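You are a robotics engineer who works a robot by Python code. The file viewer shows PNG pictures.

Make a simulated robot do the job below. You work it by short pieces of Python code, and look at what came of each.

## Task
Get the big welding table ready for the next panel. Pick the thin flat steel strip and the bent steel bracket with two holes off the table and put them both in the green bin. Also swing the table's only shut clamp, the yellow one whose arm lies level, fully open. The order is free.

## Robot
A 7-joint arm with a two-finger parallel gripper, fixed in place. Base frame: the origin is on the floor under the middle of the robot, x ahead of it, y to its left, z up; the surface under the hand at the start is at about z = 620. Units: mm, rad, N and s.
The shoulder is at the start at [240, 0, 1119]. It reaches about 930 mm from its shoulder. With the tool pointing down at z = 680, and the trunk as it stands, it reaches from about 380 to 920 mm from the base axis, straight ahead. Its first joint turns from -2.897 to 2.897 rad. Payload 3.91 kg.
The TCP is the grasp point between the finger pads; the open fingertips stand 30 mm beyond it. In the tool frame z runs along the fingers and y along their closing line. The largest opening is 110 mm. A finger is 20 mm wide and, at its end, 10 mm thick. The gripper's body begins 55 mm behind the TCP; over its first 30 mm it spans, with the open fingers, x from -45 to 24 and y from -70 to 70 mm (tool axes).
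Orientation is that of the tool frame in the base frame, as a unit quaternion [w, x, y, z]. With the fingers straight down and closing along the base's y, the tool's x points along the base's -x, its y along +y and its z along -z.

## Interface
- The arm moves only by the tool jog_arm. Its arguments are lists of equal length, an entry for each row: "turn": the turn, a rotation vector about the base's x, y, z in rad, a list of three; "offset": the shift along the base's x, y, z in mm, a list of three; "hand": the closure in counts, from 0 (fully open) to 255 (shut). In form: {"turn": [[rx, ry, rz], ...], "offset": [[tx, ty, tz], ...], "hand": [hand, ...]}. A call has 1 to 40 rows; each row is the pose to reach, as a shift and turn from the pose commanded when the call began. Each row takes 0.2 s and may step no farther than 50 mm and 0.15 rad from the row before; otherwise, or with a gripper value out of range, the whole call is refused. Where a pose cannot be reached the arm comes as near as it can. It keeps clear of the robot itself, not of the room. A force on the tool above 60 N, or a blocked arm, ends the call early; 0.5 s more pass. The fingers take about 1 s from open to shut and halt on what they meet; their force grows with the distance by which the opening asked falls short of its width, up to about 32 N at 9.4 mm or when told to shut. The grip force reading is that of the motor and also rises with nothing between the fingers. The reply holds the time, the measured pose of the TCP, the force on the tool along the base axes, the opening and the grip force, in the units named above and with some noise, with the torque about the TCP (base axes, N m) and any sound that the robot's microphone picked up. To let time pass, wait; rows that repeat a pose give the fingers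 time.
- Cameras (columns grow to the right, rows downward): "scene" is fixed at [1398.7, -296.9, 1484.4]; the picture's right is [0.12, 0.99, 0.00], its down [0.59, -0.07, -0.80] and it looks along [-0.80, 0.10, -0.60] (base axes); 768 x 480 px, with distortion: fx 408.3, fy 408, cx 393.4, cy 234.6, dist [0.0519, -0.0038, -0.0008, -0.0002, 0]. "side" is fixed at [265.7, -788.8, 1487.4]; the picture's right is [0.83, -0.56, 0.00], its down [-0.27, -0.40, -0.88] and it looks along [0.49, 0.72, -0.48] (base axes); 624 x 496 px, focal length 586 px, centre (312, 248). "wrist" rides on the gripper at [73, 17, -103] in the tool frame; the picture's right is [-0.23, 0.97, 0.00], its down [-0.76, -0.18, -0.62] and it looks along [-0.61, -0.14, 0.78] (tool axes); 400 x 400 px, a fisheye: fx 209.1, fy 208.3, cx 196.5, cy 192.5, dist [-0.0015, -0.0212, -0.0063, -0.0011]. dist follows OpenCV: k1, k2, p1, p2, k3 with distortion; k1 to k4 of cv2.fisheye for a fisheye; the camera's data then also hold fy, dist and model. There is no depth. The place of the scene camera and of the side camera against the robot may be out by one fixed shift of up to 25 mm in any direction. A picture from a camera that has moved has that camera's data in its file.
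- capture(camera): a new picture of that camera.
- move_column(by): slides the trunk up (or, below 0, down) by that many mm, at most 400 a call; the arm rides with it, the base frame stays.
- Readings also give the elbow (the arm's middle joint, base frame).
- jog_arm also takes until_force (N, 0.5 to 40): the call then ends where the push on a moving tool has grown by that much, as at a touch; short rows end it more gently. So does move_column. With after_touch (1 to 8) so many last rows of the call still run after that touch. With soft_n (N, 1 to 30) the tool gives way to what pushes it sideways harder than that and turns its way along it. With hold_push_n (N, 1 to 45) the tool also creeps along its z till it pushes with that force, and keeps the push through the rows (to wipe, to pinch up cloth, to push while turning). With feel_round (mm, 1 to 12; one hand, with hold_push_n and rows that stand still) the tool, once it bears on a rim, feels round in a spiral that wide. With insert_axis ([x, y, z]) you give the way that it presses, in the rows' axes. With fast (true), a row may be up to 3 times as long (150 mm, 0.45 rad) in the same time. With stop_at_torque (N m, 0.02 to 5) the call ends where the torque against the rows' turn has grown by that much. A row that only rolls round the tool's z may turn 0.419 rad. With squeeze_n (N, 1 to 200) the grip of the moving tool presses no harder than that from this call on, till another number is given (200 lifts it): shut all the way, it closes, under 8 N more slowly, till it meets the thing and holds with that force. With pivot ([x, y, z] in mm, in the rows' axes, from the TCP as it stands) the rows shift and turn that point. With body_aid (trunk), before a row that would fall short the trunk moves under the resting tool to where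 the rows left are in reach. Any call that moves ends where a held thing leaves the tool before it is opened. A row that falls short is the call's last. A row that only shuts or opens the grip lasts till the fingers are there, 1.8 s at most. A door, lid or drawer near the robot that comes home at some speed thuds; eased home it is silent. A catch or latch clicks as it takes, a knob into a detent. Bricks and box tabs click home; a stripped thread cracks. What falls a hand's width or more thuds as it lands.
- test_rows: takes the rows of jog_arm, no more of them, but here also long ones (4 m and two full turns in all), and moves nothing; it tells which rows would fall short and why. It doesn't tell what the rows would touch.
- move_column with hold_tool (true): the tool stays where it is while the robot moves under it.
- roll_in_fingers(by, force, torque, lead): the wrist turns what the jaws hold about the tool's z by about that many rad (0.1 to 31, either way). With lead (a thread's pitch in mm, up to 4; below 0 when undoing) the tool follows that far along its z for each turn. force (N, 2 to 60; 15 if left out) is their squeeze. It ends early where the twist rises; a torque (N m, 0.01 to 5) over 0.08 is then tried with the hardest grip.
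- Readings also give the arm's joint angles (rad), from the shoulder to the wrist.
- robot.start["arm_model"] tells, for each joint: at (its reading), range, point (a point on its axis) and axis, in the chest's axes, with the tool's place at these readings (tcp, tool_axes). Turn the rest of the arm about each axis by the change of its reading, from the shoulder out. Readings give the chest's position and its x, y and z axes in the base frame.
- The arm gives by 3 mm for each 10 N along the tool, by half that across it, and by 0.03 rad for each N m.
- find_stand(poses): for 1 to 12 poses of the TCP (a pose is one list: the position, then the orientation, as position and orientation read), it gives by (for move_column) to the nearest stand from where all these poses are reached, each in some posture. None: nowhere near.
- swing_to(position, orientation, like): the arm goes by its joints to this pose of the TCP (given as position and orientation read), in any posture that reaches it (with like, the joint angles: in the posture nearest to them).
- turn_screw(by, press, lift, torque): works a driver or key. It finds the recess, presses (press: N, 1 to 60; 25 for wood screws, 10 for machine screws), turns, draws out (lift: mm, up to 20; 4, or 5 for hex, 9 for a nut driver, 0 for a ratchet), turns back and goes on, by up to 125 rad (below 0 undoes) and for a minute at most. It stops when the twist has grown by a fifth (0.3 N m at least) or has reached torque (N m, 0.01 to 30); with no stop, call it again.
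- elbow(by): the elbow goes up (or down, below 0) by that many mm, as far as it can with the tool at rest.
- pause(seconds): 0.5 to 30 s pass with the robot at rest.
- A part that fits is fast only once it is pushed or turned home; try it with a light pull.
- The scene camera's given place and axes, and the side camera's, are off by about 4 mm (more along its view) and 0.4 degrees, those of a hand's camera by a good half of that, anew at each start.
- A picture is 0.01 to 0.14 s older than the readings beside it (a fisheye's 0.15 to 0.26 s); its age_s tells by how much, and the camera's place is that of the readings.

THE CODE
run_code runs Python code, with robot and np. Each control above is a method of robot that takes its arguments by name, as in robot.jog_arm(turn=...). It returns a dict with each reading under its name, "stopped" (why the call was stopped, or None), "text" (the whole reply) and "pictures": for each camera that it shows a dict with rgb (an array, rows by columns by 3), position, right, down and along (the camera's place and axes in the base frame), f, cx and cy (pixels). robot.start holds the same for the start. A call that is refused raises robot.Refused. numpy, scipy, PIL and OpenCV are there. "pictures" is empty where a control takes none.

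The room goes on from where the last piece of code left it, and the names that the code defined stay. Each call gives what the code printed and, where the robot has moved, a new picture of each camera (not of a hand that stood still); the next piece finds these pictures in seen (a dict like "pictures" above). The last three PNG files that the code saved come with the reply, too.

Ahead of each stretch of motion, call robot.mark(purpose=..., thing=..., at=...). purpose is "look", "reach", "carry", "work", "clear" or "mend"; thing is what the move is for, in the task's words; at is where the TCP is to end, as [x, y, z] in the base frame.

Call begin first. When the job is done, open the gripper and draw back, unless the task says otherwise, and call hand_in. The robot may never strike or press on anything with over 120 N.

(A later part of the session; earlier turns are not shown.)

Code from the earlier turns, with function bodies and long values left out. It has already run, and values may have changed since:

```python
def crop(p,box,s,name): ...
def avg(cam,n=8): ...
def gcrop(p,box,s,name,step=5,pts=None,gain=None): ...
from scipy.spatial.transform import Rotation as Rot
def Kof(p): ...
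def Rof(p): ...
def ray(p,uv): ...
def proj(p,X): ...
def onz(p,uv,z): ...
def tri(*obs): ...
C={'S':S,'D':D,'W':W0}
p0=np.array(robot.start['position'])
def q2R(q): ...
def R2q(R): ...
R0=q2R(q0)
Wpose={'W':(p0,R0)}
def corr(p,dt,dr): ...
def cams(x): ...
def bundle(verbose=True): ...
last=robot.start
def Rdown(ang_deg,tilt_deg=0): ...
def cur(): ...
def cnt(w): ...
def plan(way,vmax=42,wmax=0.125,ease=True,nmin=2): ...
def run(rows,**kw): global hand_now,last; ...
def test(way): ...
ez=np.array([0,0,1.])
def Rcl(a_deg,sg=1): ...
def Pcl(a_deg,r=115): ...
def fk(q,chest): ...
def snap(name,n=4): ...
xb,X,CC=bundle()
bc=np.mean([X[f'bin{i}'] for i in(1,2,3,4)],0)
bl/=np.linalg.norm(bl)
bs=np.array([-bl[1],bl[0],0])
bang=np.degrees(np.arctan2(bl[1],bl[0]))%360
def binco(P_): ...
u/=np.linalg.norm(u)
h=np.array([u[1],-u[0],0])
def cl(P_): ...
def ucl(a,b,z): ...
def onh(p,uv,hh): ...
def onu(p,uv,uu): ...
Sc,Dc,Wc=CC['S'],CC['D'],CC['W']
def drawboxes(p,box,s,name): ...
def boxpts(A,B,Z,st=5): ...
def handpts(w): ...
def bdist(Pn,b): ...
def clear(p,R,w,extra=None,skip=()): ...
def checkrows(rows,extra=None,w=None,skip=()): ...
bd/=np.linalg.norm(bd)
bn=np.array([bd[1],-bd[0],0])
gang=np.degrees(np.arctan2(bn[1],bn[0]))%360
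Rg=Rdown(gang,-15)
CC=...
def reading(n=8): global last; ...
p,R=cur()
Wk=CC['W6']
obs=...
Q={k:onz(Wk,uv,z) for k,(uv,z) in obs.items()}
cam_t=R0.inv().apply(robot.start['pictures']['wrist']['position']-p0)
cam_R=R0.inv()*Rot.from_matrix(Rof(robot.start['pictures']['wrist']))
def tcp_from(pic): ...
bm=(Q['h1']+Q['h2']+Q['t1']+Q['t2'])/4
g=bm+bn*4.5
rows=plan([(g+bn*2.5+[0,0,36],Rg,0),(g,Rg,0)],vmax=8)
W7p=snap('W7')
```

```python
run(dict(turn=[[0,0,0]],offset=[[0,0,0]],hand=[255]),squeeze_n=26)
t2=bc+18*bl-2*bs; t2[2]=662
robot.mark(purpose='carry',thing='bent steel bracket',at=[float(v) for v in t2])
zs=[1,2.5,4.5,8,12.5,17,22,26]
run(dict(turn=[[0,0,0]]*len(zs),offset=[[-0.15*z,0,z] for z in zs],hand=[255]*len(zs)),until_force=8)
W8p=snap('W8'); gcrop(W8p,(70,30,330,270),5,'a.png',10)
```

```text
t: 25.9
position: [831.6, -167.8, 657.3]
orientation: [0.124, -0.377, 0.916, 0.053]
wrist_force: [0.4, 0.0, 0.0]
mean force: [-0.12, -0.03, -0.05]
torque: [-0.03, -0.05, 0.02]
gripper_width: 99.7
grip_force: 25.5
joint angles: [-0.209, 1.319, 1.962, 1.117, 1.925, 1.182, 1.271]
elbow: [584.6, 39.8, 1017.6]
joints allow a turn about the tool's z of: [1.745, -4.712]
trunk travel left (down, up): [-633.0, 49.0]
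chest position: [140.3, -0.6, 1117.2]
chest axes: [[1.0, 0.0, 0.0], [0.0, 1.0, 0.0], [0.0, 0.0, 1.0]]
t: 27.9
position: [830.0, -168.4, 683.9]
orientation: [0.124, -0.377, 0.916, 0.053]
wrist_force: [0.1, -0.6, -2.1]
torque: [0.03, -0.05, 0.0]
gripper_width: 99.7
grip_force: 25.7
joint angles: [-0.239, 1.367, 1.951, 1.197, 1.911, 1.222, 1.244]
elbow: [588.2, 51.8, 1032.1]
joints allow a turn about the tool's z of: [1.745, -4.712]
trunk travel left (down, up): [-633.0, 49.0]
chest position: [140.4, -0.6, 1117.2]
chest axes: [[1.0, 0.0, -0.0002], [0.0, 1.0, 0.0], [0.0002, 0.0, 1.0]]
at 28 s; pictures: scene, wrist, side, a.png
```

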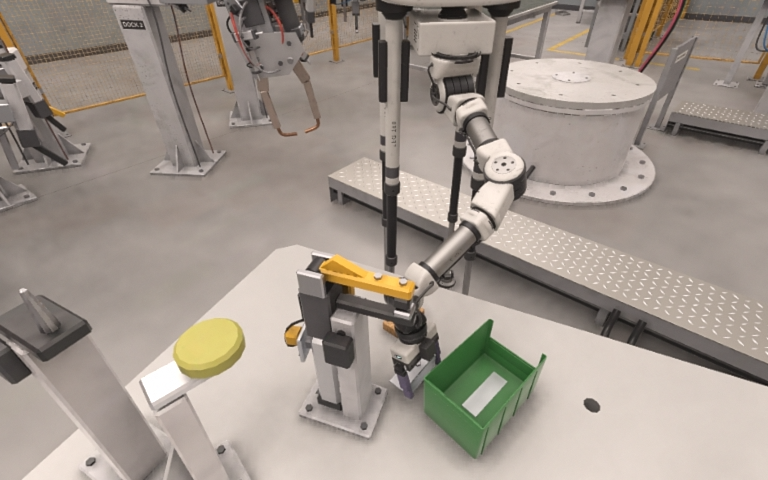

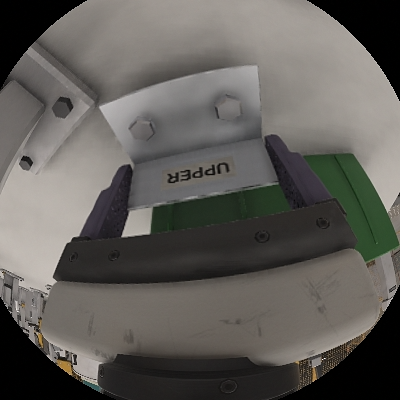

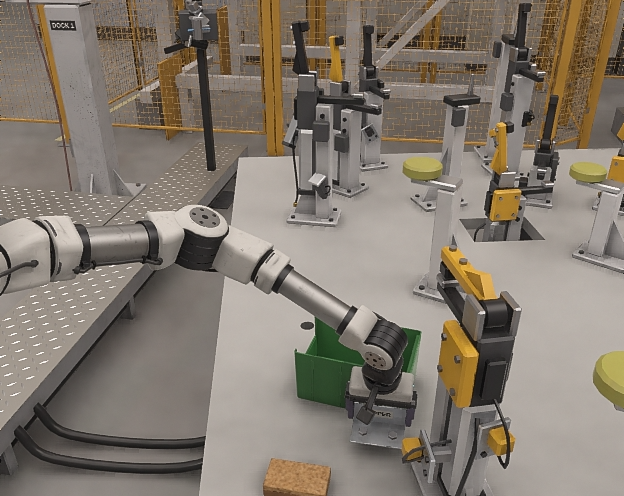

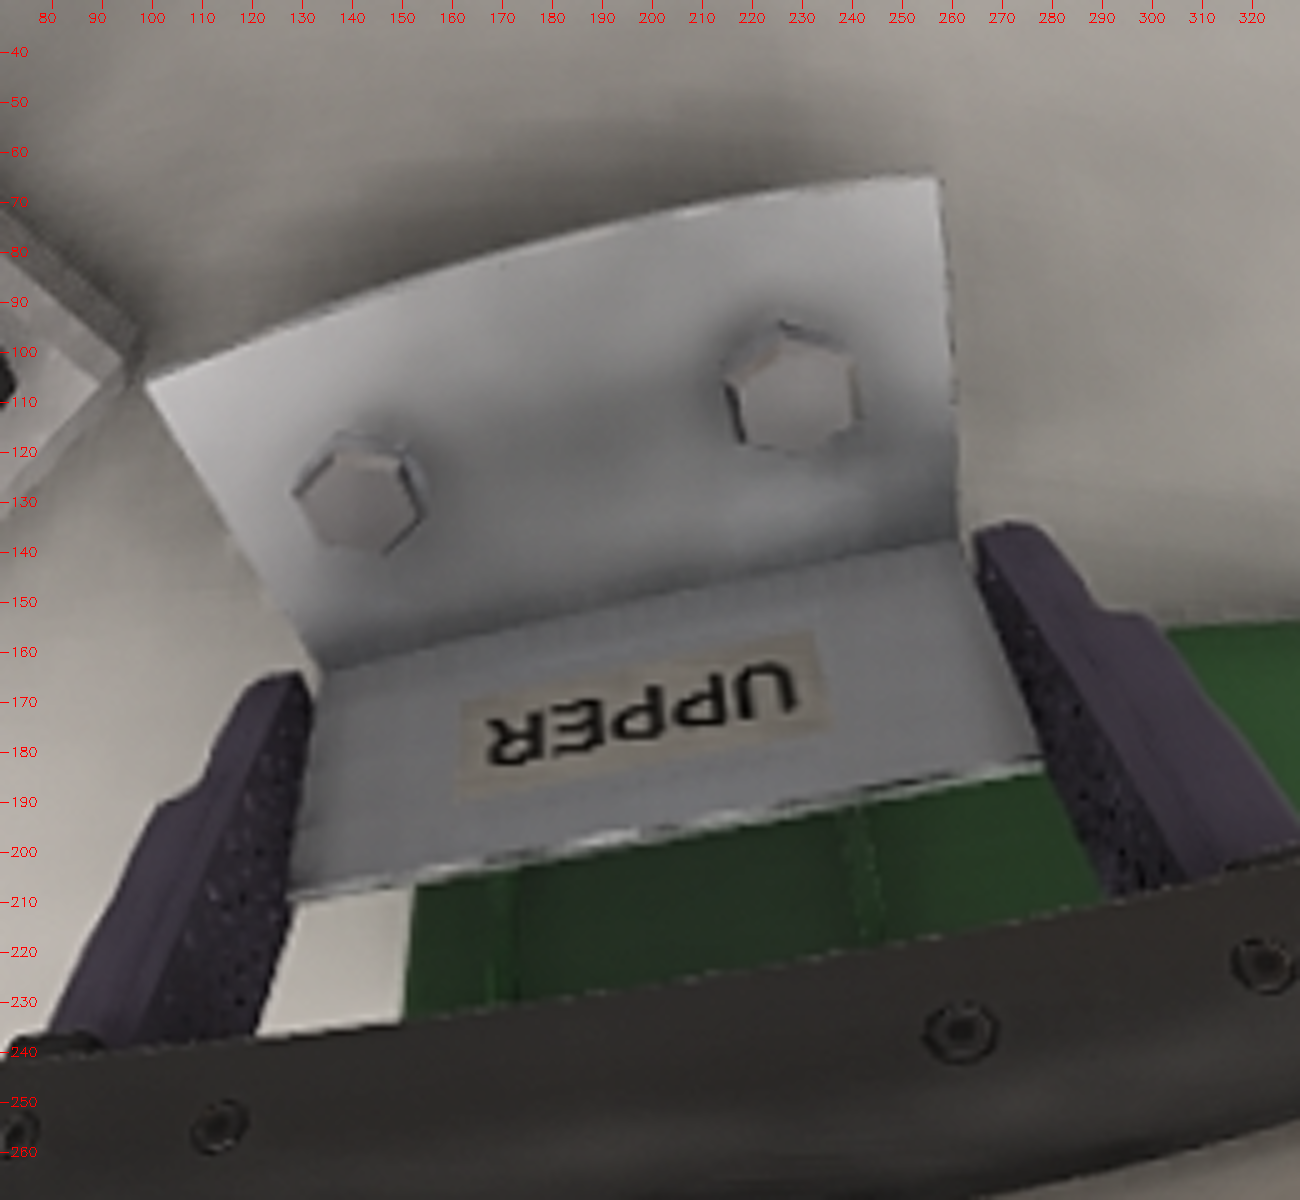

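```python
pg=np.array([832.5,-168,657.5])
held=np.vstack([boxpts((-3,58),(-50,50),(619,623)),boxpts((-3,1),(-50,50),(619,662))])
held=Rg.inv().apply(np.array([bm[0],bm[1],0])+held@np.array([bn,bd,ez])-pg)
Rb=Rdown(bang-90,-10)
t2=bc+10*bl-3*bs; t2[2]=667
way=[([820,-165,745],Rg,255),([815,-150,798],Rg,255),([835,-95,812],Rdown(gang-3,-13),255),([t2[0]-6,t2[1]-4,802],Rb,255),([t2[0],t2[1],755],Rb,255),([t2[0],t2[1],700],Rb,255),(t2+[0,0,5],Rb,255)]
rows=plan(way,vmax=30)
checkrows(rows,held,100); tr=robot.test_rows(**rows)['text']; print(tr)
```

```text
[ 828. -168.  693.] 255 [(18.7, 'fing', 'near'), (19.0, 'body', 'near'), (19.5, 'held', 'base')]
[ 825. -168.  713.] 255 [(20.8, 'fing', 'near'), (22.6, 'fing', 'back'), (31.5, 'held', 'near')]
[ 821. -165.  740.] 255 [(22.4, 'fing', 'near'), (24.2, 'fing', 'back'), (33.7, 'held', 'near')]
[ 817. -161.  771.] 255 [(22.0, 'fing', 'near'), (24.0, 'fing', 'back'), (33.6, 'held', 'near')]
[ 815. -152.  796.] 255 [(32.3, 'fing', 'near'), (33.1, 'held', 'near'), (33.6, 'fing', 'back')]
[ 819. -131.  806.] 255 [(29.1, 'held', 'near'), (36.4, 'fing', 'near'), (39.6, 'held', 'back')]
[ 831. -102.  812.] 255 [(30.0, 'held', 'near'), (37.2, 'fing', 'near'), (47.7, 'fing', 'back')]
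[849. -78. 811.] 255 [(30.2, 'held', 'near'), (39.7, 'fing', 'near'), (52.3, 'fing', 'back')]
[873. -58. 805.] 255 [(27.5, 'held', 'near'), (50.0, 'fing', 'back'), (55.7, 'held', 'back')]
[880. -52. 790.] 255 [(14.4, 'held', 'near'), (42.2, 'fing', 'back'), (50.9, 'held', 'back')]
[883. -51. 757.] 255 [(8.8, 'held', 'near'), (36.2, 'fing', 'back'), (50.0, 'held', 'back')]
[883. -51. 729.] 255 [(8.9, 'held', 'near'), (34.0, 'fing', 'back'), (48.0, 'body', 'near')]
[883. -51. 701.] 255 [(8.9, 'held', 'near'), (32.8, 'body', 'near'), (34.0, 'fing', 'back')]
[883. -51. 681.] 255 [(8.9, 'held', 'near'), (28.5, 'cam', 'near'), (29.4, 'body', 'near')]
[883. -51. 672.] 255 [(8.9, 'held', 'near'), (22.5, 'cam', 'near'), (27.7, 'body', 'near')]
every row is in reach
at 28 s; pictures: scene, wrist, side
```

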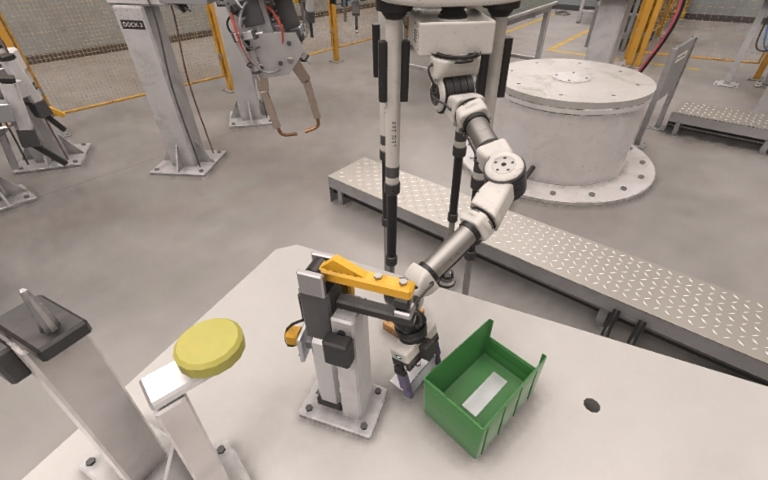

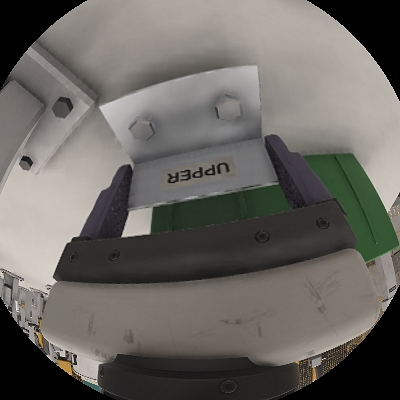

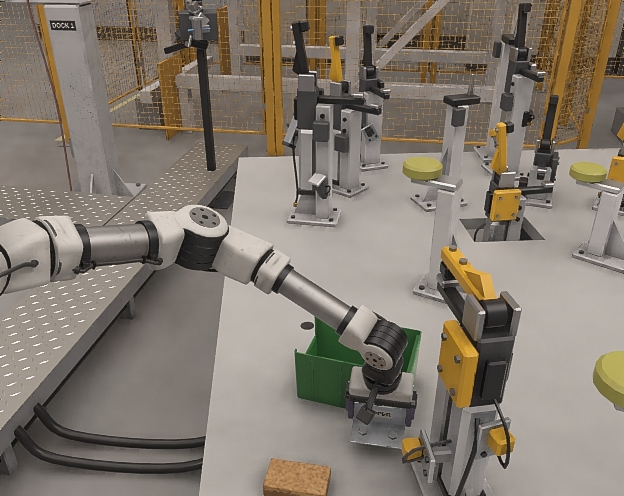

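```python
t2=bc+10*bl+2*bs; t2[2]=663
e=t2+12*bs
way=[([820,-165,745],Rg,255),([815,-150,798],Rg,255),([838,-92,812],Rdown(gang-3,-13),255),([e[0]-6,e[1]-4,802],Rb,255),([e[0],e[1],755],Rb,255),(t2+[0,0,9],Rb,255)]
rows=plan(way,vmax=30)
checkrows(rows,held,100); tr=robot.test_rows(**rows)['text']; print(tr); print(clear(t2,Rb,110,held))
if 'every row' in tr:
    robot.mark(purpose='carry',thing='bent steel bracket',at=[float(v) for v in t2])
    r=run(rows)
    if r['stopped'] is None:
        n=8
        run(dict(turn=[[0,0,0]]*n,offset=[[0,0,-1.5*(i+1)] for i in range(n)],hand=[255]*n),until_force=2.5)
    gcrop(avg('scene'),(400,270,570,470),6,'b.png',10)
```

```text
[ 828. -168.  694.] 255 [(18.8, 'fing', 'near'), (19.4, 'body', 'near'), (19.9, 'held', 'base')]
[ 824. -167.  714.] 255 [(20.9, 'fing', 'near'), (22.7, 'fing', 'back'), (31.6, 'held', 'near')]
[ 820. -165.  743.] 255 [(22.5, 'fing', 'near'), (24.3, 'fing', 'back'), (33.8, 'held', 'near')]
[ 817. -160.  775.] 255 [(22.4, 'fing', 'near'), (24.3, 'fing', 'back'), (33.3, 'held', 'near')]
[ 815. -149.  798.] 255 [(33.1, 'held', 'near'), (33.6, 'fing', 'near'), (34.9, 'fing', 'back')]
[ 822. -125.  808.] 255 [(27.7, 'held', 'near'), (36.3, 'fing', 'near'), (40.6, 'held', 'back')]
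[836. -95. 812.] 255 [(30.4, 'held', 'near'), (37.5, 'fing', 'near'), (49.5, 'fing', 'back')]
[857. -71. 811.] 255 [(30.7, 'held', 'near'), (45.1, 'fing', 'near'), (53.0, 'fing', 'back')]
[883. -50. 806.] 255 [(29.8, 'held', 'near'), (50.7, 'fing', 'back'), (56.3, 'held', 'back')]
[893. -42. 794.] 255 [(28.0, 'held', 'near'), (44.2, 'fing', 'back'), (49.2, 'fing', 'far')]
[897. -40. 761.] 255 [(25.7, 'held', 'near'), (37.5, 'fing', 'back'), (39.1, 'fing', 'far')]
[896. -41. 731.] 255 [(25.1, 'held', 'near'), (34.0, 'fing', 'back'), (39.7, 'fing', 'far')]
[893. -43. 702.] 255 [(21.5, 'held', 'near'), (31.6, 'body', 'far'), (33.9, 'fing', 'back')]
[890. -46. 682.] 255 [(16.8, 'held', 'near'), (23.1, 'cam', 'near'), (28.3, 'body', 'far')]
[887. -47. 672.] 255 [(13.9, 'held', 'near'), (18.6, 'cam', 'near'), (30.0, 'wrist', 'near')]
every row is in reach
[(12.8, 'cam', 'near'), (13.9, 'held', 'near'), (22.8, 'wrist', 'near')]
t: 31.3
position: [888.5, -47.9, 670.4]
orientation: [0.08, -0.32, 0.944, 0.029]
wrist_force: [0.2, -0.6, -2.7]
torque: [0.05, -0.02, 0.0]
gripper_width: 99.7
grip_force: 24.9
joint angles: [-0.374, 1.316, 1.904, 0.951, 1.778, 1.115, 1.785]
elbow: [571.6, 94.5, 1018.8]
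joints allow a turn about the tool's z of: [1.222, -4.887]
trunk travel left (down, up): [-633.0, 49.0]
chest position: [139.0, -0.3, 1120.9]
chest axes: [[1.0, 0.0, -0.0002], [0.0, 1.0, 0.0], [0.0002, 0.0, 1.0]]
t: 33.3
position: [887.6, -46.2, 664.4]
orientation: [0.08, -0.32, 0.944, 0.029]
wrist_force: [-0.2, 0.3, -1.6]
torque: [-0.01, -0.07, 0.01]
gripper_width: 99.7
grip_force: 25.0
joint angles: [-0.368, 1.306, 1.906, 0.939, 1.78, 1.105, 1.789]
elbow: [574.5, 93.8, 1012.2]
joints allow a turn about the tool's z of: [1.222, -4.887]
trunk travel left (down, up): [-636.0, 47.0]
chest position: [139.0, -0.3, 1120.8]
chest axes: [[1.0, 0.0, -0.0002], [0.0, 1.0, 0.0], [0.0002, 0.0, 1.0]]
stopped in row 7: the force on the tool changed by as much as was asked; the commanded pose now lies on the row's line, as far along as the tool got
at 33 s; pictures: scene, wrist, side, b.png
```

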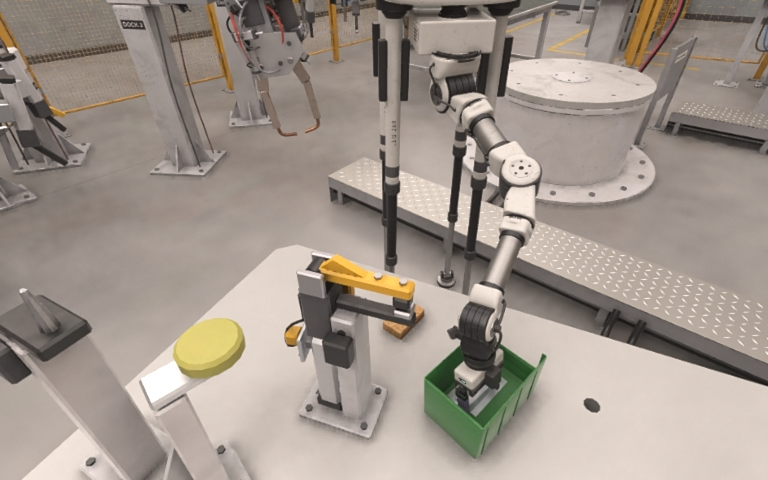

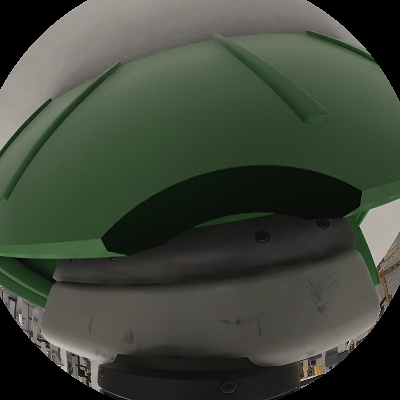

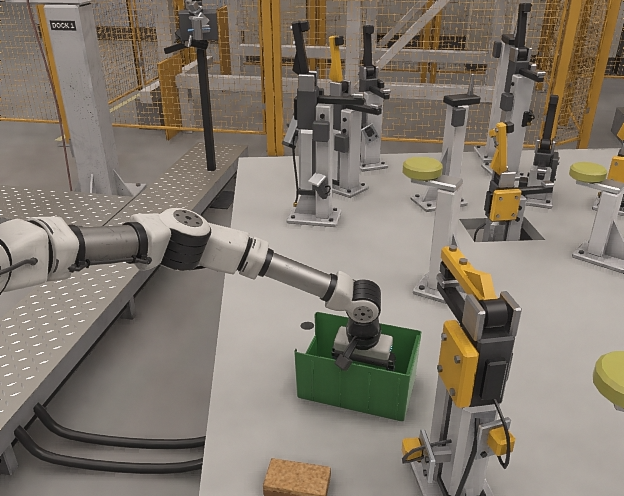

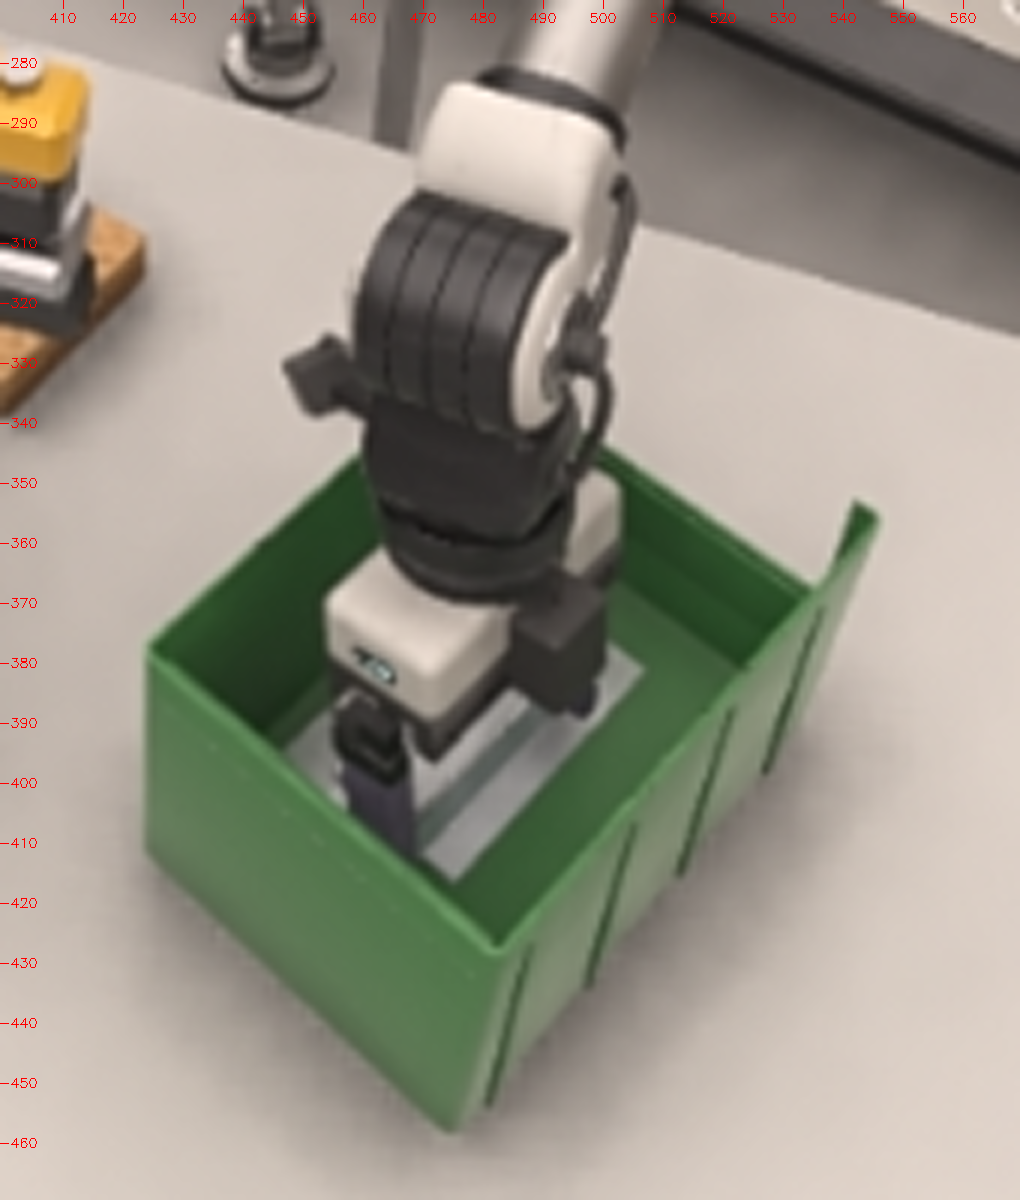

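```python
p,R=cur()
robot.mark(purpose='clear',thing='bent steel bracket',at=[float(p[0]),float(p[1]),800.])
run(dict(turn=[[0,0,0]],offset=[[0,0,0]],hand=[0]))
p,R=cur()
piv=ucl(0,0,1013)
def Rgrip(beta,sg=-1,pitch=0):
    b=np.radians(beta); z=np.cos(b)*h-np.sin(b)*u; x=sg*(np.cos(b)*u+np.sin(b)*h)
    return Rot.from_rotvec(u*np.radians(pitch))*Rot.from_matrix(np.array([x,np.cross(z,x),z]).T)
def sw(P_,R_,a):
    Q_=Rot.from_rotvec(h*np.radians(a)); return piv+Q_.apply(P_-piv),Q_*R_
for beta in(0,15,25,35,45):
    Rc=Rgrip(beta); zc=Rc.apply([0,0,1]); gc=ucl(108,0,1025)-15*zc
    way=[(p+[-5,-3,140],R),(gc-70*zc,Rc),(gc,Rc)]+[sw(gc,Rc,a) for a in(20,40,60,80,100,120)]
    print(beta,clear(gc,Rc,56),test(way)['text'])
```

```text
t: 33.8
position: [887.6, -46.3, 664.4]
orientation: [0.08, -0.32, 0.944, 0.029]
wrist_force: [0.3, -0.4, 0.4]
mean force: [-0.18, 0.5, -0.99]
torque: [0.02, 0.0, 0.0]
gripper_width: 110.1
grip_force: 0.0
joint angles: [-0.368, 1.306, 1.908, 0.937, 1.78, 1.105, 1.791]
elbow: [574.5, 93.8, 1012.2]
joints allow a turn about the tool's z of: [1.222, -4.887]
trunk travel left (down, up): [-636.0, 47.0]
chest position: [138.8, -0.3, 1120.9]
chest axes: [[1.0, 0.0, 0.0], [0.0, 1.0, 0.0], [0.0, 0.0, 1.0]]
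0 [(10.0, 'fing', 'jaw'), (13.0, 'fing', 'arm'), (18.0, 'fing', 'ridge')] would fall short: row 2, 3, 4, 5, 6, 7, 8, 9 (row 2: joint 5 at its end (1 is at the shoulder); short by 60.0 mm and 0.332 rad; another posture of the arm reaches the last pose; with body_aid the robot looks for a place from which the rows are in reach)
15 [(10.0, 'fing', 'jaw'), (13.0, 'fing', 'arm'), (13.6, 'fing', 'pad')] every row is in reach
25 [(9.2, 'fing', 'pad'), (10.0, 'fing', 'jaw'), (12.6, 'fing', 'ridge')] every row is in reach
35 [(4.0, 'fing', 'pad'), (10.0, 'fing', 'jaw'), (11.2, 'fing', 'ridge')] every row is in reach
45 [(-0.0, 'fing', 'pad'), (10.0, 'fing', 'jaw'), (10.3, 'fing', 'ridge')] every row is in reach
at 34 s; pictures: scene, wrist, side
```

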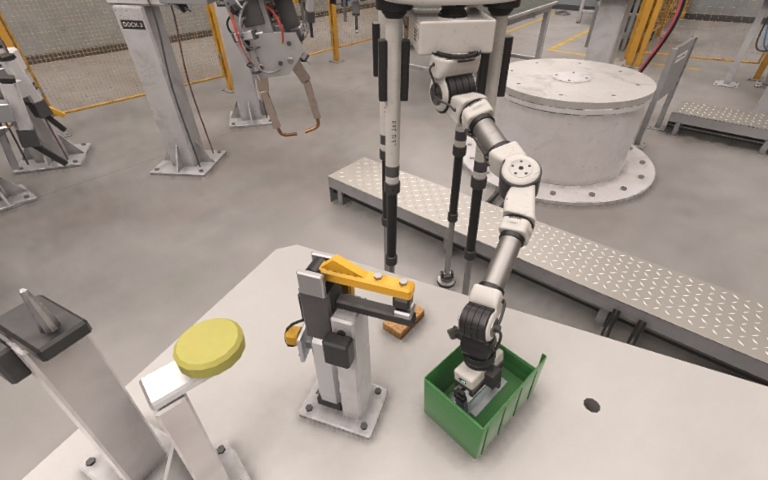

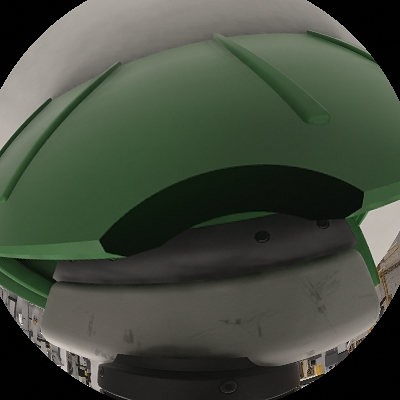

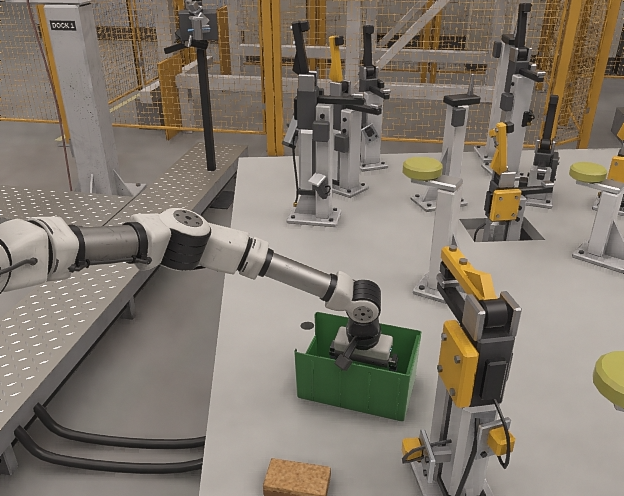

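```python
A=[];b_=[]
for cam,uv in((Dc,(493,326.6)),(Dc,(495,298.6)),(Sc,(309.5,263.5))):
    o,d=ray(cam,uv); o=cl(o)[[0,2]]; d=np.array([d@u,d[2]]); d/=np.linalg.norm(d); n=np.array([-d[1],d[0]])
    if n@(np.array([0,1011])-o)<0: n=-n
    A.append([*n,-1]); b_.append(n@o)
print('hub',np.linalg.solve(A,b_))
def ik(q,P_,R_,chest):
    q=np.array(q,float)
    for it in range(30):
        pp,M=fk(q,chest); e=np.r_[(P_-pp[-1])/300,(R_*Rot.from_matrix(M).inv()).as_rotvec()]
        if np.linalg.norm(e)<1e-4: break
        J=np.zeros((6,7))
        for i in range(7):
            q2=q.copy(); q2[i]+=1e-5; p2,M2=fk(q2,chest); J[:,i]=np.r_[(p2[-1]-pp[-1])/300,Rot.from_matrix(M2@np.linalg.inv(M)).as_rotvec()]/1e-5
        q+=np.linalg.pinv(J)@e
    return q
chest=np.array(last['chest position'])
for beta in(25,35):
    Rc=Rgrip(beta); zc=Rc.apply([0,0,1]); gc=ucl(106,0,1025)-17*zc
    way=[(p+[0,0,55],R,0),(p+[-6,-4,140],R,cnt(95)),(gc-85*zc+[0,0,-12],Rc,cnt(56)),(gc-60*zc,Rc,cnt(56))]
    rows=plan(way,vmax=40)
    q=last['joint angles']; print(beta)
    poses=[(p+o,Rot.from_rotvec(t)*R) for t,o in zip(rows['turn'],rows['offset'])]+[sw(gc,Rc,a) for a in range(0,125,10)]
    for P_,R_ in poses:
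        q=ik(q,P_,R_,chest); print(P_.round(),q,fk(q,chest)[0][3].round(),clear(P_,R_,56,skip=('arm','pad','ridge'))[:2])
```

```text
ing', 'back')]
[883. -49. 788.] [-0.47  1.5   1.84  1.19  1.71  1.27  1.71] [ 573.  133. 1086.] [(57.5, 'fing', 'far'), (63.7, 'fing', 'back')]
[880. -52. 816.] [-0.53  1.54  1.8   1.28  1.7   1.26  1.69] [ 567.  151. 1100.] [(70.3, 'fing', 'near'), (73.4, 'fing', 'far')]
[876. -56. 839.] [-0.61  1.55  1.76  1.4   1.71  1.19  1.66] [ 553.  178. 1106.] [(78.4, 'fing', 'near'), (89.8, 'fing', 'far')]
[871. -62. 859.] [-0.69  1.54  1.72  1.49  1.72  1.11  1.63] [ 539.  201. 1106.] [(87.6, 'fing', 'near'), (98.3, 'body', 'jaw')]
[865. -69. 878.] [-0.76  1.53  1.68  1.58  1.73  1.03  1.61] [ 524.  221. 1102.] [(97.6, 'fing', 'near'), (98.8, 'body', 'jaw')]
[860. -77. 894.] [-0.82  1.51  1.65  1.66  1.76  0.95  1.59] [ 510.  237. 1095.] [(99.0, 'fing', 'jaw'), (103.5, 'body', 'jaw')]
[854. -87. 910.] [-0.87  1.47  1.62  1.73  1.79  0.87  1.56] [ 497.  250. 1084.] [(86.8, 'fing', 'jaw'), (109.3, 'body', 'jaw')]
[848. -98. 924.] [-0.91  1.43  1.6   1.79  1.83  0.78  1.54] [ 485.  260. 1070.] [(71.6, 'fing', 'jaw'), (117.2, 'body', 'jaw')]
[ 842. -110.  937.] [-0.94  1.38  1.58  1.84  1.88  0.7   1.52] [ 475.  265. 1053.] [(61.9, 'fing', 'jaw'), (125.4, 'body', 'jaw')]
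[ 837. -123.  951.] [-0.97  1.32  1.57  1.88  1.94  0.61  1.49] [ 466.  267. 1033.] [(57.0, 'fing', 'jaw'), (121.9, 'fing', 'col')]
[ 832. -137.  964.] [-0.98  1.26  1.55  1.91  2.    0.53  1.47] [ 459.  265. 1011.] [(53.9, 'fing', 'jaw'), (113.4, 'fing', 'col')]
[ 829. -153.  978.] [-0.98  1.19  1.53  1.93  2.07  0.46  1.45] [454. 258. 987.] [(56.1, 'fing', 'jaw'), (106.4, 'fing', 'col')]
[ 826. -169.  992.] [-0.97  1.11  1.51  1.94  2.14  0.38  1.44] [452. 245. 962.] [(55.7, 'fing', 'jaw'), (89.6, 'fing', 'col')]
[ 825. -186. 1008.] [-0.93  1.03  1.48  1.93  2.2   0.31  1.44] [452. 228. 938.] [(46.6, 'fing', 'jaw'), (71.4, 'fing', 'col')]
[ 832. -201. 1019.] [-0.88  1.    1.43  1.91  2.23  0.3   1.43] [461. 213. 931.] [(34.5, 'fing', 'jaw'), (61.3, 'fing', 'col')]
[ 841. -211. 1025.] [-0.83  1.01  1.4   1.88  2.24  0.31  1.42] [472. 204. 934.] [(25.3, 'fing', 'jaw'), (58.3, 'fing', 'col')]
[ 880. -257. 1025.] [-0.64  1.03  1.32  1.7   2.27  0.28  1.4 ] [510. 160. 943.] [(10.0, 'fing', 'jaw'), (36.7, 'body', 'jaw')]
[ 878. -260. 1044.] [-0.63  1.12  1.33  1.73  2.31  0.38  1.43] [523. 166. 971.] [(28.5, 'fing', 'jaw'), (44.0, 'body', 'jaw')]
[ 875. -267. 1063.] [-0.62  1.21  1.33  1.75  2.33  0.47  1.46] [ 536.  169. 1003.] [(47.2, 'fing', 'jaw'), (64.5, 'body', 'jaw')]
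[ 871. -276. 1080.] [-0.6   1.31  1.35  1.77  2.35  0.56  1.5 ] [ 548.  168. 1037.] [(63.0, 'fing', 'cheek'), (64.2, 'fing', 'jaw')]
[ 866. -288. 1095.] [-0.57  1.41  1.36  1.77  2.37  0.65  1.53] [ 559.  162. 1071.] [(60.5, 'fing', 'cheek'), (79.9, 'fing', 'jaw')]
[ 859. -302. 1107.] [-0.53  1.51  1.39  1.78  2.37  0.73  1.58] [ 567.  150. 1106.] [(59.5, 'fing', 'cheek'), (91.2, 'fing', 'body')]
[ 852. -318. 1117.] [-0.48  1.6   1.42  1.78  2.38  0.82  1.62] [ 574.  134. 1138.] [(60.1, 'fing', 'cheek'), (93.7, 'body', 'cheek')]
[ 844. -335. 1123.] [-0.42  1.69  1.46  1.77  2.38  0.9   1.67] [ 579.  113. 1168.] [(62.2, 'fing', 'cheek'), (95.7, 'body', 'cheek')]
[ 836. -353. 1127.] [-0.35  1.77  1.5   1.75  2.39  0.98  1.73] [ 582.   88. 1194.] [(65.4, 'fing', 'cheek'), (98.6, 'body', 'cheek')]
[ 827. -371. 1126.] [-0.28  1.84  1.56  1.73  2.39  1.06  1.79] [ 583.   61. 1216.] [(69.4, 'fing', 'cheek'), (102.1, 'body', 'cheek')]
[ 819. -388. 1122.] [-0.19  1.89  1.63  1.71  2.4   1.14  1.86] [ 582.   31. 1232.] [(68.2, 'fing', 'cheek'), (98.6, 'body', 'cheek')]
[ 811. -405. 1115.] [-0.11  1.93  1.7   1.68  2.42  1.21  1.93] [ 579.    1. 1243.] [(66.7, 'fing', 'cheek'), (95.7, 'body', 'cheek')]
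[ 804. -421. 1105.] [-0.02  1.96  1.79  1.65  2.44  1.28  2.  ] [ 576.  -29. 1249.] [(65.6, 'fing', 'cheek'), (93.7, 'body', 'cheek')]
35
[888. -46. 678.] [-0.38  1.33  1.9   0.97  1.77  1.12  1.78] [ 573.   98. 1023.] [(21.5, 'cam', 'near'), (29.9, 'body', 'far')]
[888. -46. 705.] [-0.41  1.37  1.89  1.03  1.76  1.16  1.76] [ 574.  109. 1039.] [(38.5, 'body', 'far'), (39.9, 'body', 'near')]
[887. -47. 747.] [-0.45  1.44  1.87  1.12  1.74  1.22  1.74] [ 574.  122. 1063.] [(51.0, 'fing', 'far'), (56.9, 'fing', 'back')]
[883. -49. 789.] [-0.47  1.5   1.84  1.2   1.71  1.27  1.71] [ 573.  133. 1087.] [(57.9, 'fing', 'far'), (63.8, 'fing', 'near')]
[880. -52. 817.] [-0.53  1.53  1.8   1.28  1.7   1.26  1.7 ] [ 566.  152. 1100.] [(70.8, 'fing', 'near'), (73.7, 'fing', 'far')]
[877. -56. 840.] [-0.61  1.54  1.75  1.38  1.69  1.19  1.69] [ 553.  178. 1104.] [(79.4, 'fing', 'near'), (89.5, 'fing', 'far')]
[873. -61. 860.] [-0.69  1.53  1.7   1.47  1.68  1.12  1.7 ] [ 539.  201. 1103.] [(89.2, 'fing', 'near'), (99.3, 'body', 'jaw')]
[868. -67. 878.] [-0.75  1.51  1.66  1.54  1.68  1.05  1.71] [ 525.  220. 1098.] [(99.4, 'fing', 'near'), (100.6, 'body', 'jaw')]
[864. -74. 895.] [-0.81  1.48  1.62  1.6   1.67  0.97  1.72] [ 511.  235. 1088.] [(100.2, 'fing', 'jaw'), (105.6, 'body', 'jaw')]
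[860. -83. 910.] [-0.86  1.44  1.58  1.66  1.66  0.9   1.75] [ 499.  247. 1075.] [(87.8, 'fing', 'jaw'), (111.4, 'body', 'jaw')]
[855. -92. 924.] [-0.9   1.39  1.55  1.7   1.65  0.82  1.78] [ 487.  255. 1058.] [(72.9, 'fing', 'jaw'), (118.9, 'body', 'jaw')]
[ 851. -103.  937.] [-0.93  1.34  1.52  1.74  1.64  0.75  1.82] [ 477.  259. 1040.] [(62.7, 'fing', 'jaw'), (126.2, 'body', 'jaw')]
[ 848. -115.  950.] [-0.95  1.28  1.5   1.76  1.62  0.68  1.87] [ 469.  260. 1019.] [(56.7, 'fing', 'jaw'), (128.8, 'fing', 'col')]
[ 845. -128.  964.] [-0.96  1.21  1.47  1.78  1.59  0.61  1.94] [463. 255. 997.] [(51.9, 'fing', 'jaw'), (120.9, 'fing', 'col')]
[ 842. -143.  977.] [-0.95  1.14  1.44  1.79  1.54  0.54  2.02] [459. 247. 974.] [(51.7, 'fing', 'jaw'), (114.3, 'fing', 'col')]
[ 840. -159.  992.] [-0.93  1.06  1.4   1.79  1.48  0.49  2.14] [457. 233. 950.] [(48.3, 'fing', 'jaw'), (98.6, 'fing', 'col')]
[ 840. -176. 1007.] [-0.89  0.97  1.34  1.78  1.39  0.46  2.27] [457. 212. 925.] [(38.8, 'fing', 'jaw'), (80.3, 'fing', 'col')]
[ 845. -192. 1019.] [-0.83  0.97  1.31  1.76  1.38  0.43  2.29] [467. 200. 924.] [(28.0, 'fing', 'jaw'), (69.0, 'fing', 'col')]
[ 852. -203. 1025.] [-0.79  0.99  1.3   1.73  1.39  0.41  2.27] [478. 194. 932.] [(21.0, 'fing', 'jaw'), (64.5, 'fing', 'col')]
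[ 882. -255. 1025.] [-0.62  1.04  1.27  1.59  1.39  0.36  2.27] [515. 156. 946.] [(10.0, 'fing', 'jaw'), (26.6, 'body', 'jaw')]
[ 881. -259. 1045.] [-0.64  1.21  1.36  1.62  1.53  0.35  2.11] [531. 174. 999.] [(29.1, 'fing', 'jaw'), (37.1, 'body', 'jaw')]
[ 878. -265. 1064.] [-0.64  1.36  1.41  1.65  1.67  0.37  1.96] [ 544.  181. 1051.] [(47.5, 'fing', 'jaw'), (62.1, 'body', 'jaw')]
[ 873. -275. 1081.] [-0.61  1.48  1.44  1.66  1.79  0.43  1.87] [ 552.  178. 1093.] [(62.0, 'fing', 'cheek'), (63.7, 'fing', 'jaw')]
[ 868. -287. 1097.] [-0.58  1.58  1.45  1.68  1.87  0.52  1.82] [ 559.  168. 1130.] [(59.5, 'fing', 'cheek'), (79.2, 'fing', 'jaw')]
[ 861. -301. 1109.] [-0.54  1.68  1.47  1.68  1.93  0.62  1.81] [ 564.  152. 1163.] [(58.5, 'fing', 'cheek'), (90.1, 'fing', 'body')]
[ 854. -317. 1119.] [-0.48  1.77  1.49  1.68  1.97  0.71  1.81] [ 568.  131. 1195.] [(59.0, 'fing', 'cheek'), (97.0, 'fing', 'body')]
[ 846. -335. 1126.] [-0.41  1.85  1.53  1.67  2.    0.81  1.83] [ 569.  105. 1223.] [(61.1, 'fing', 'cheek'), (103.7, 'fing', 'body')]
[ 837. -353. 1129.] [-0.33  1.93  1.58  1.65  2.02  0.9   1.86] [ 569.   76. 1246.] [(64.3, 'fing', 'cheek'), (109.3, 'body', 'cheek')]
[ 829. -371. 1129.] [-0.24  1.99  1.64  1.63  2.05  1.    1.9 ] [ 568.   44. 1265.] [(68.4, 'fing', 'cheek'), (113.0, 'body', 'cheek')]
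[ 820. -389. 1125.] [-0.14  2.03  1.72  1.6   2.07  1.09  1.95] [ 565.   10. 1277.] [(67.1, 'fing', 'cheek'), (109.3, 'body', 'cheek')]
[ 812. -406. 1118.] [-0.03  2.06  1.8   1.57  2.1   1.18  2.  ] [ 561.  -25. 1283.] [(65.7, 'fing', 'cheek'), (102.9, 'fing', 'body')]
[ 805. -422. 1107.] [0.08 2.07 1.89 1.53 2.14 1.26 2.06] [ 557.  -58. 1283.] [(64.6, 'fing', 'cheek'), (96.0, 'fing', 'body')]
at 34 s; pictures: none, as the robot has not moved
```

```python
print('hub',np.linalg.solve(A,b_))
Rc=Rgrip(28); zc=Rc.apply([0,0,1]); gc=ucl(107,0,1025)-16*zc
way=[(p+[0,0,55],R,0),(p+[-6,-4,140],R,cnt(100)),(gc-85*zc+[0,0,-14],Rot.from_rotvec((R*Rc.inv()).as_rotvec()*0.04)*Rc,cnt(54)),(gc-56*zc,Rc,cnt(54))]
rows=plan(way,vmax=40)
tr=robot.test_rows(**rows)['text']; print(tr, clear(gc,Rc,54),clear(gc-56*zc,Rc,54))
if 'every row' in tr:
    robot.mark(purpose='reach',thing='arm of the shut yellow clamp',at=[float(v) for v in gc])
    run(rows)
    W9p=snap('W9'); C['S9']=avg('scene'); C['D9']=avg('side'); CC=cams(xb)
    gcrop(W9p,(40,0,340,260),5,'a.png',10,pts=proj(CC['W9'],[X[k] for k in('bolt1','bolt2','ridgeN','chkNb')]+[piv,ucl(100,-15,1011),ucl(100,-15,1034)]))
    gcrop(C['S9'],(280,190,560,470),4.5,'b.png',10)
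```

```text
hub [  -1.55 1014.52   19.29]
every row is in reach [(8.5, 'fing', 'pad'), (11.0, 'fing', 'jaw'), (11.6, 'fing', 'ridge')] [(15.6, 'fing', 'pad'), (21.1, 'fing', 'arm'), (21.5, 'fing', 'jaw')]
t: 38.0
position: [846.0, -213.0, 1025.7]
orientation: [-0.226, 0.226, -0.669, 0.671]
wrist_force: [-0.5, 0.5, 0.3]
torque: [0.02, 0.03, -0.03]
gripper_width: 54.8
grip_force: 0.1
joint angles: [-0.826, 1.073, 1.429, 1.831, 1.995, 0.244, 1.602]
elbow: [482.0, 208.3, 953.5]
joints allow a turn about the tool's z of: [2.443, -5.236]
trunk travel left (down, up): [-636.0, 47.0]
chest position: [138.8, -0.4, 1121.2]
chest axes: [[1.0, 0.0, 0.0], [0.0, 1.0, 0.0001], [0.0, -0.0001, 1.0]]
at 38 s; pictures: scene, wrist, side, a.png, b.png
```

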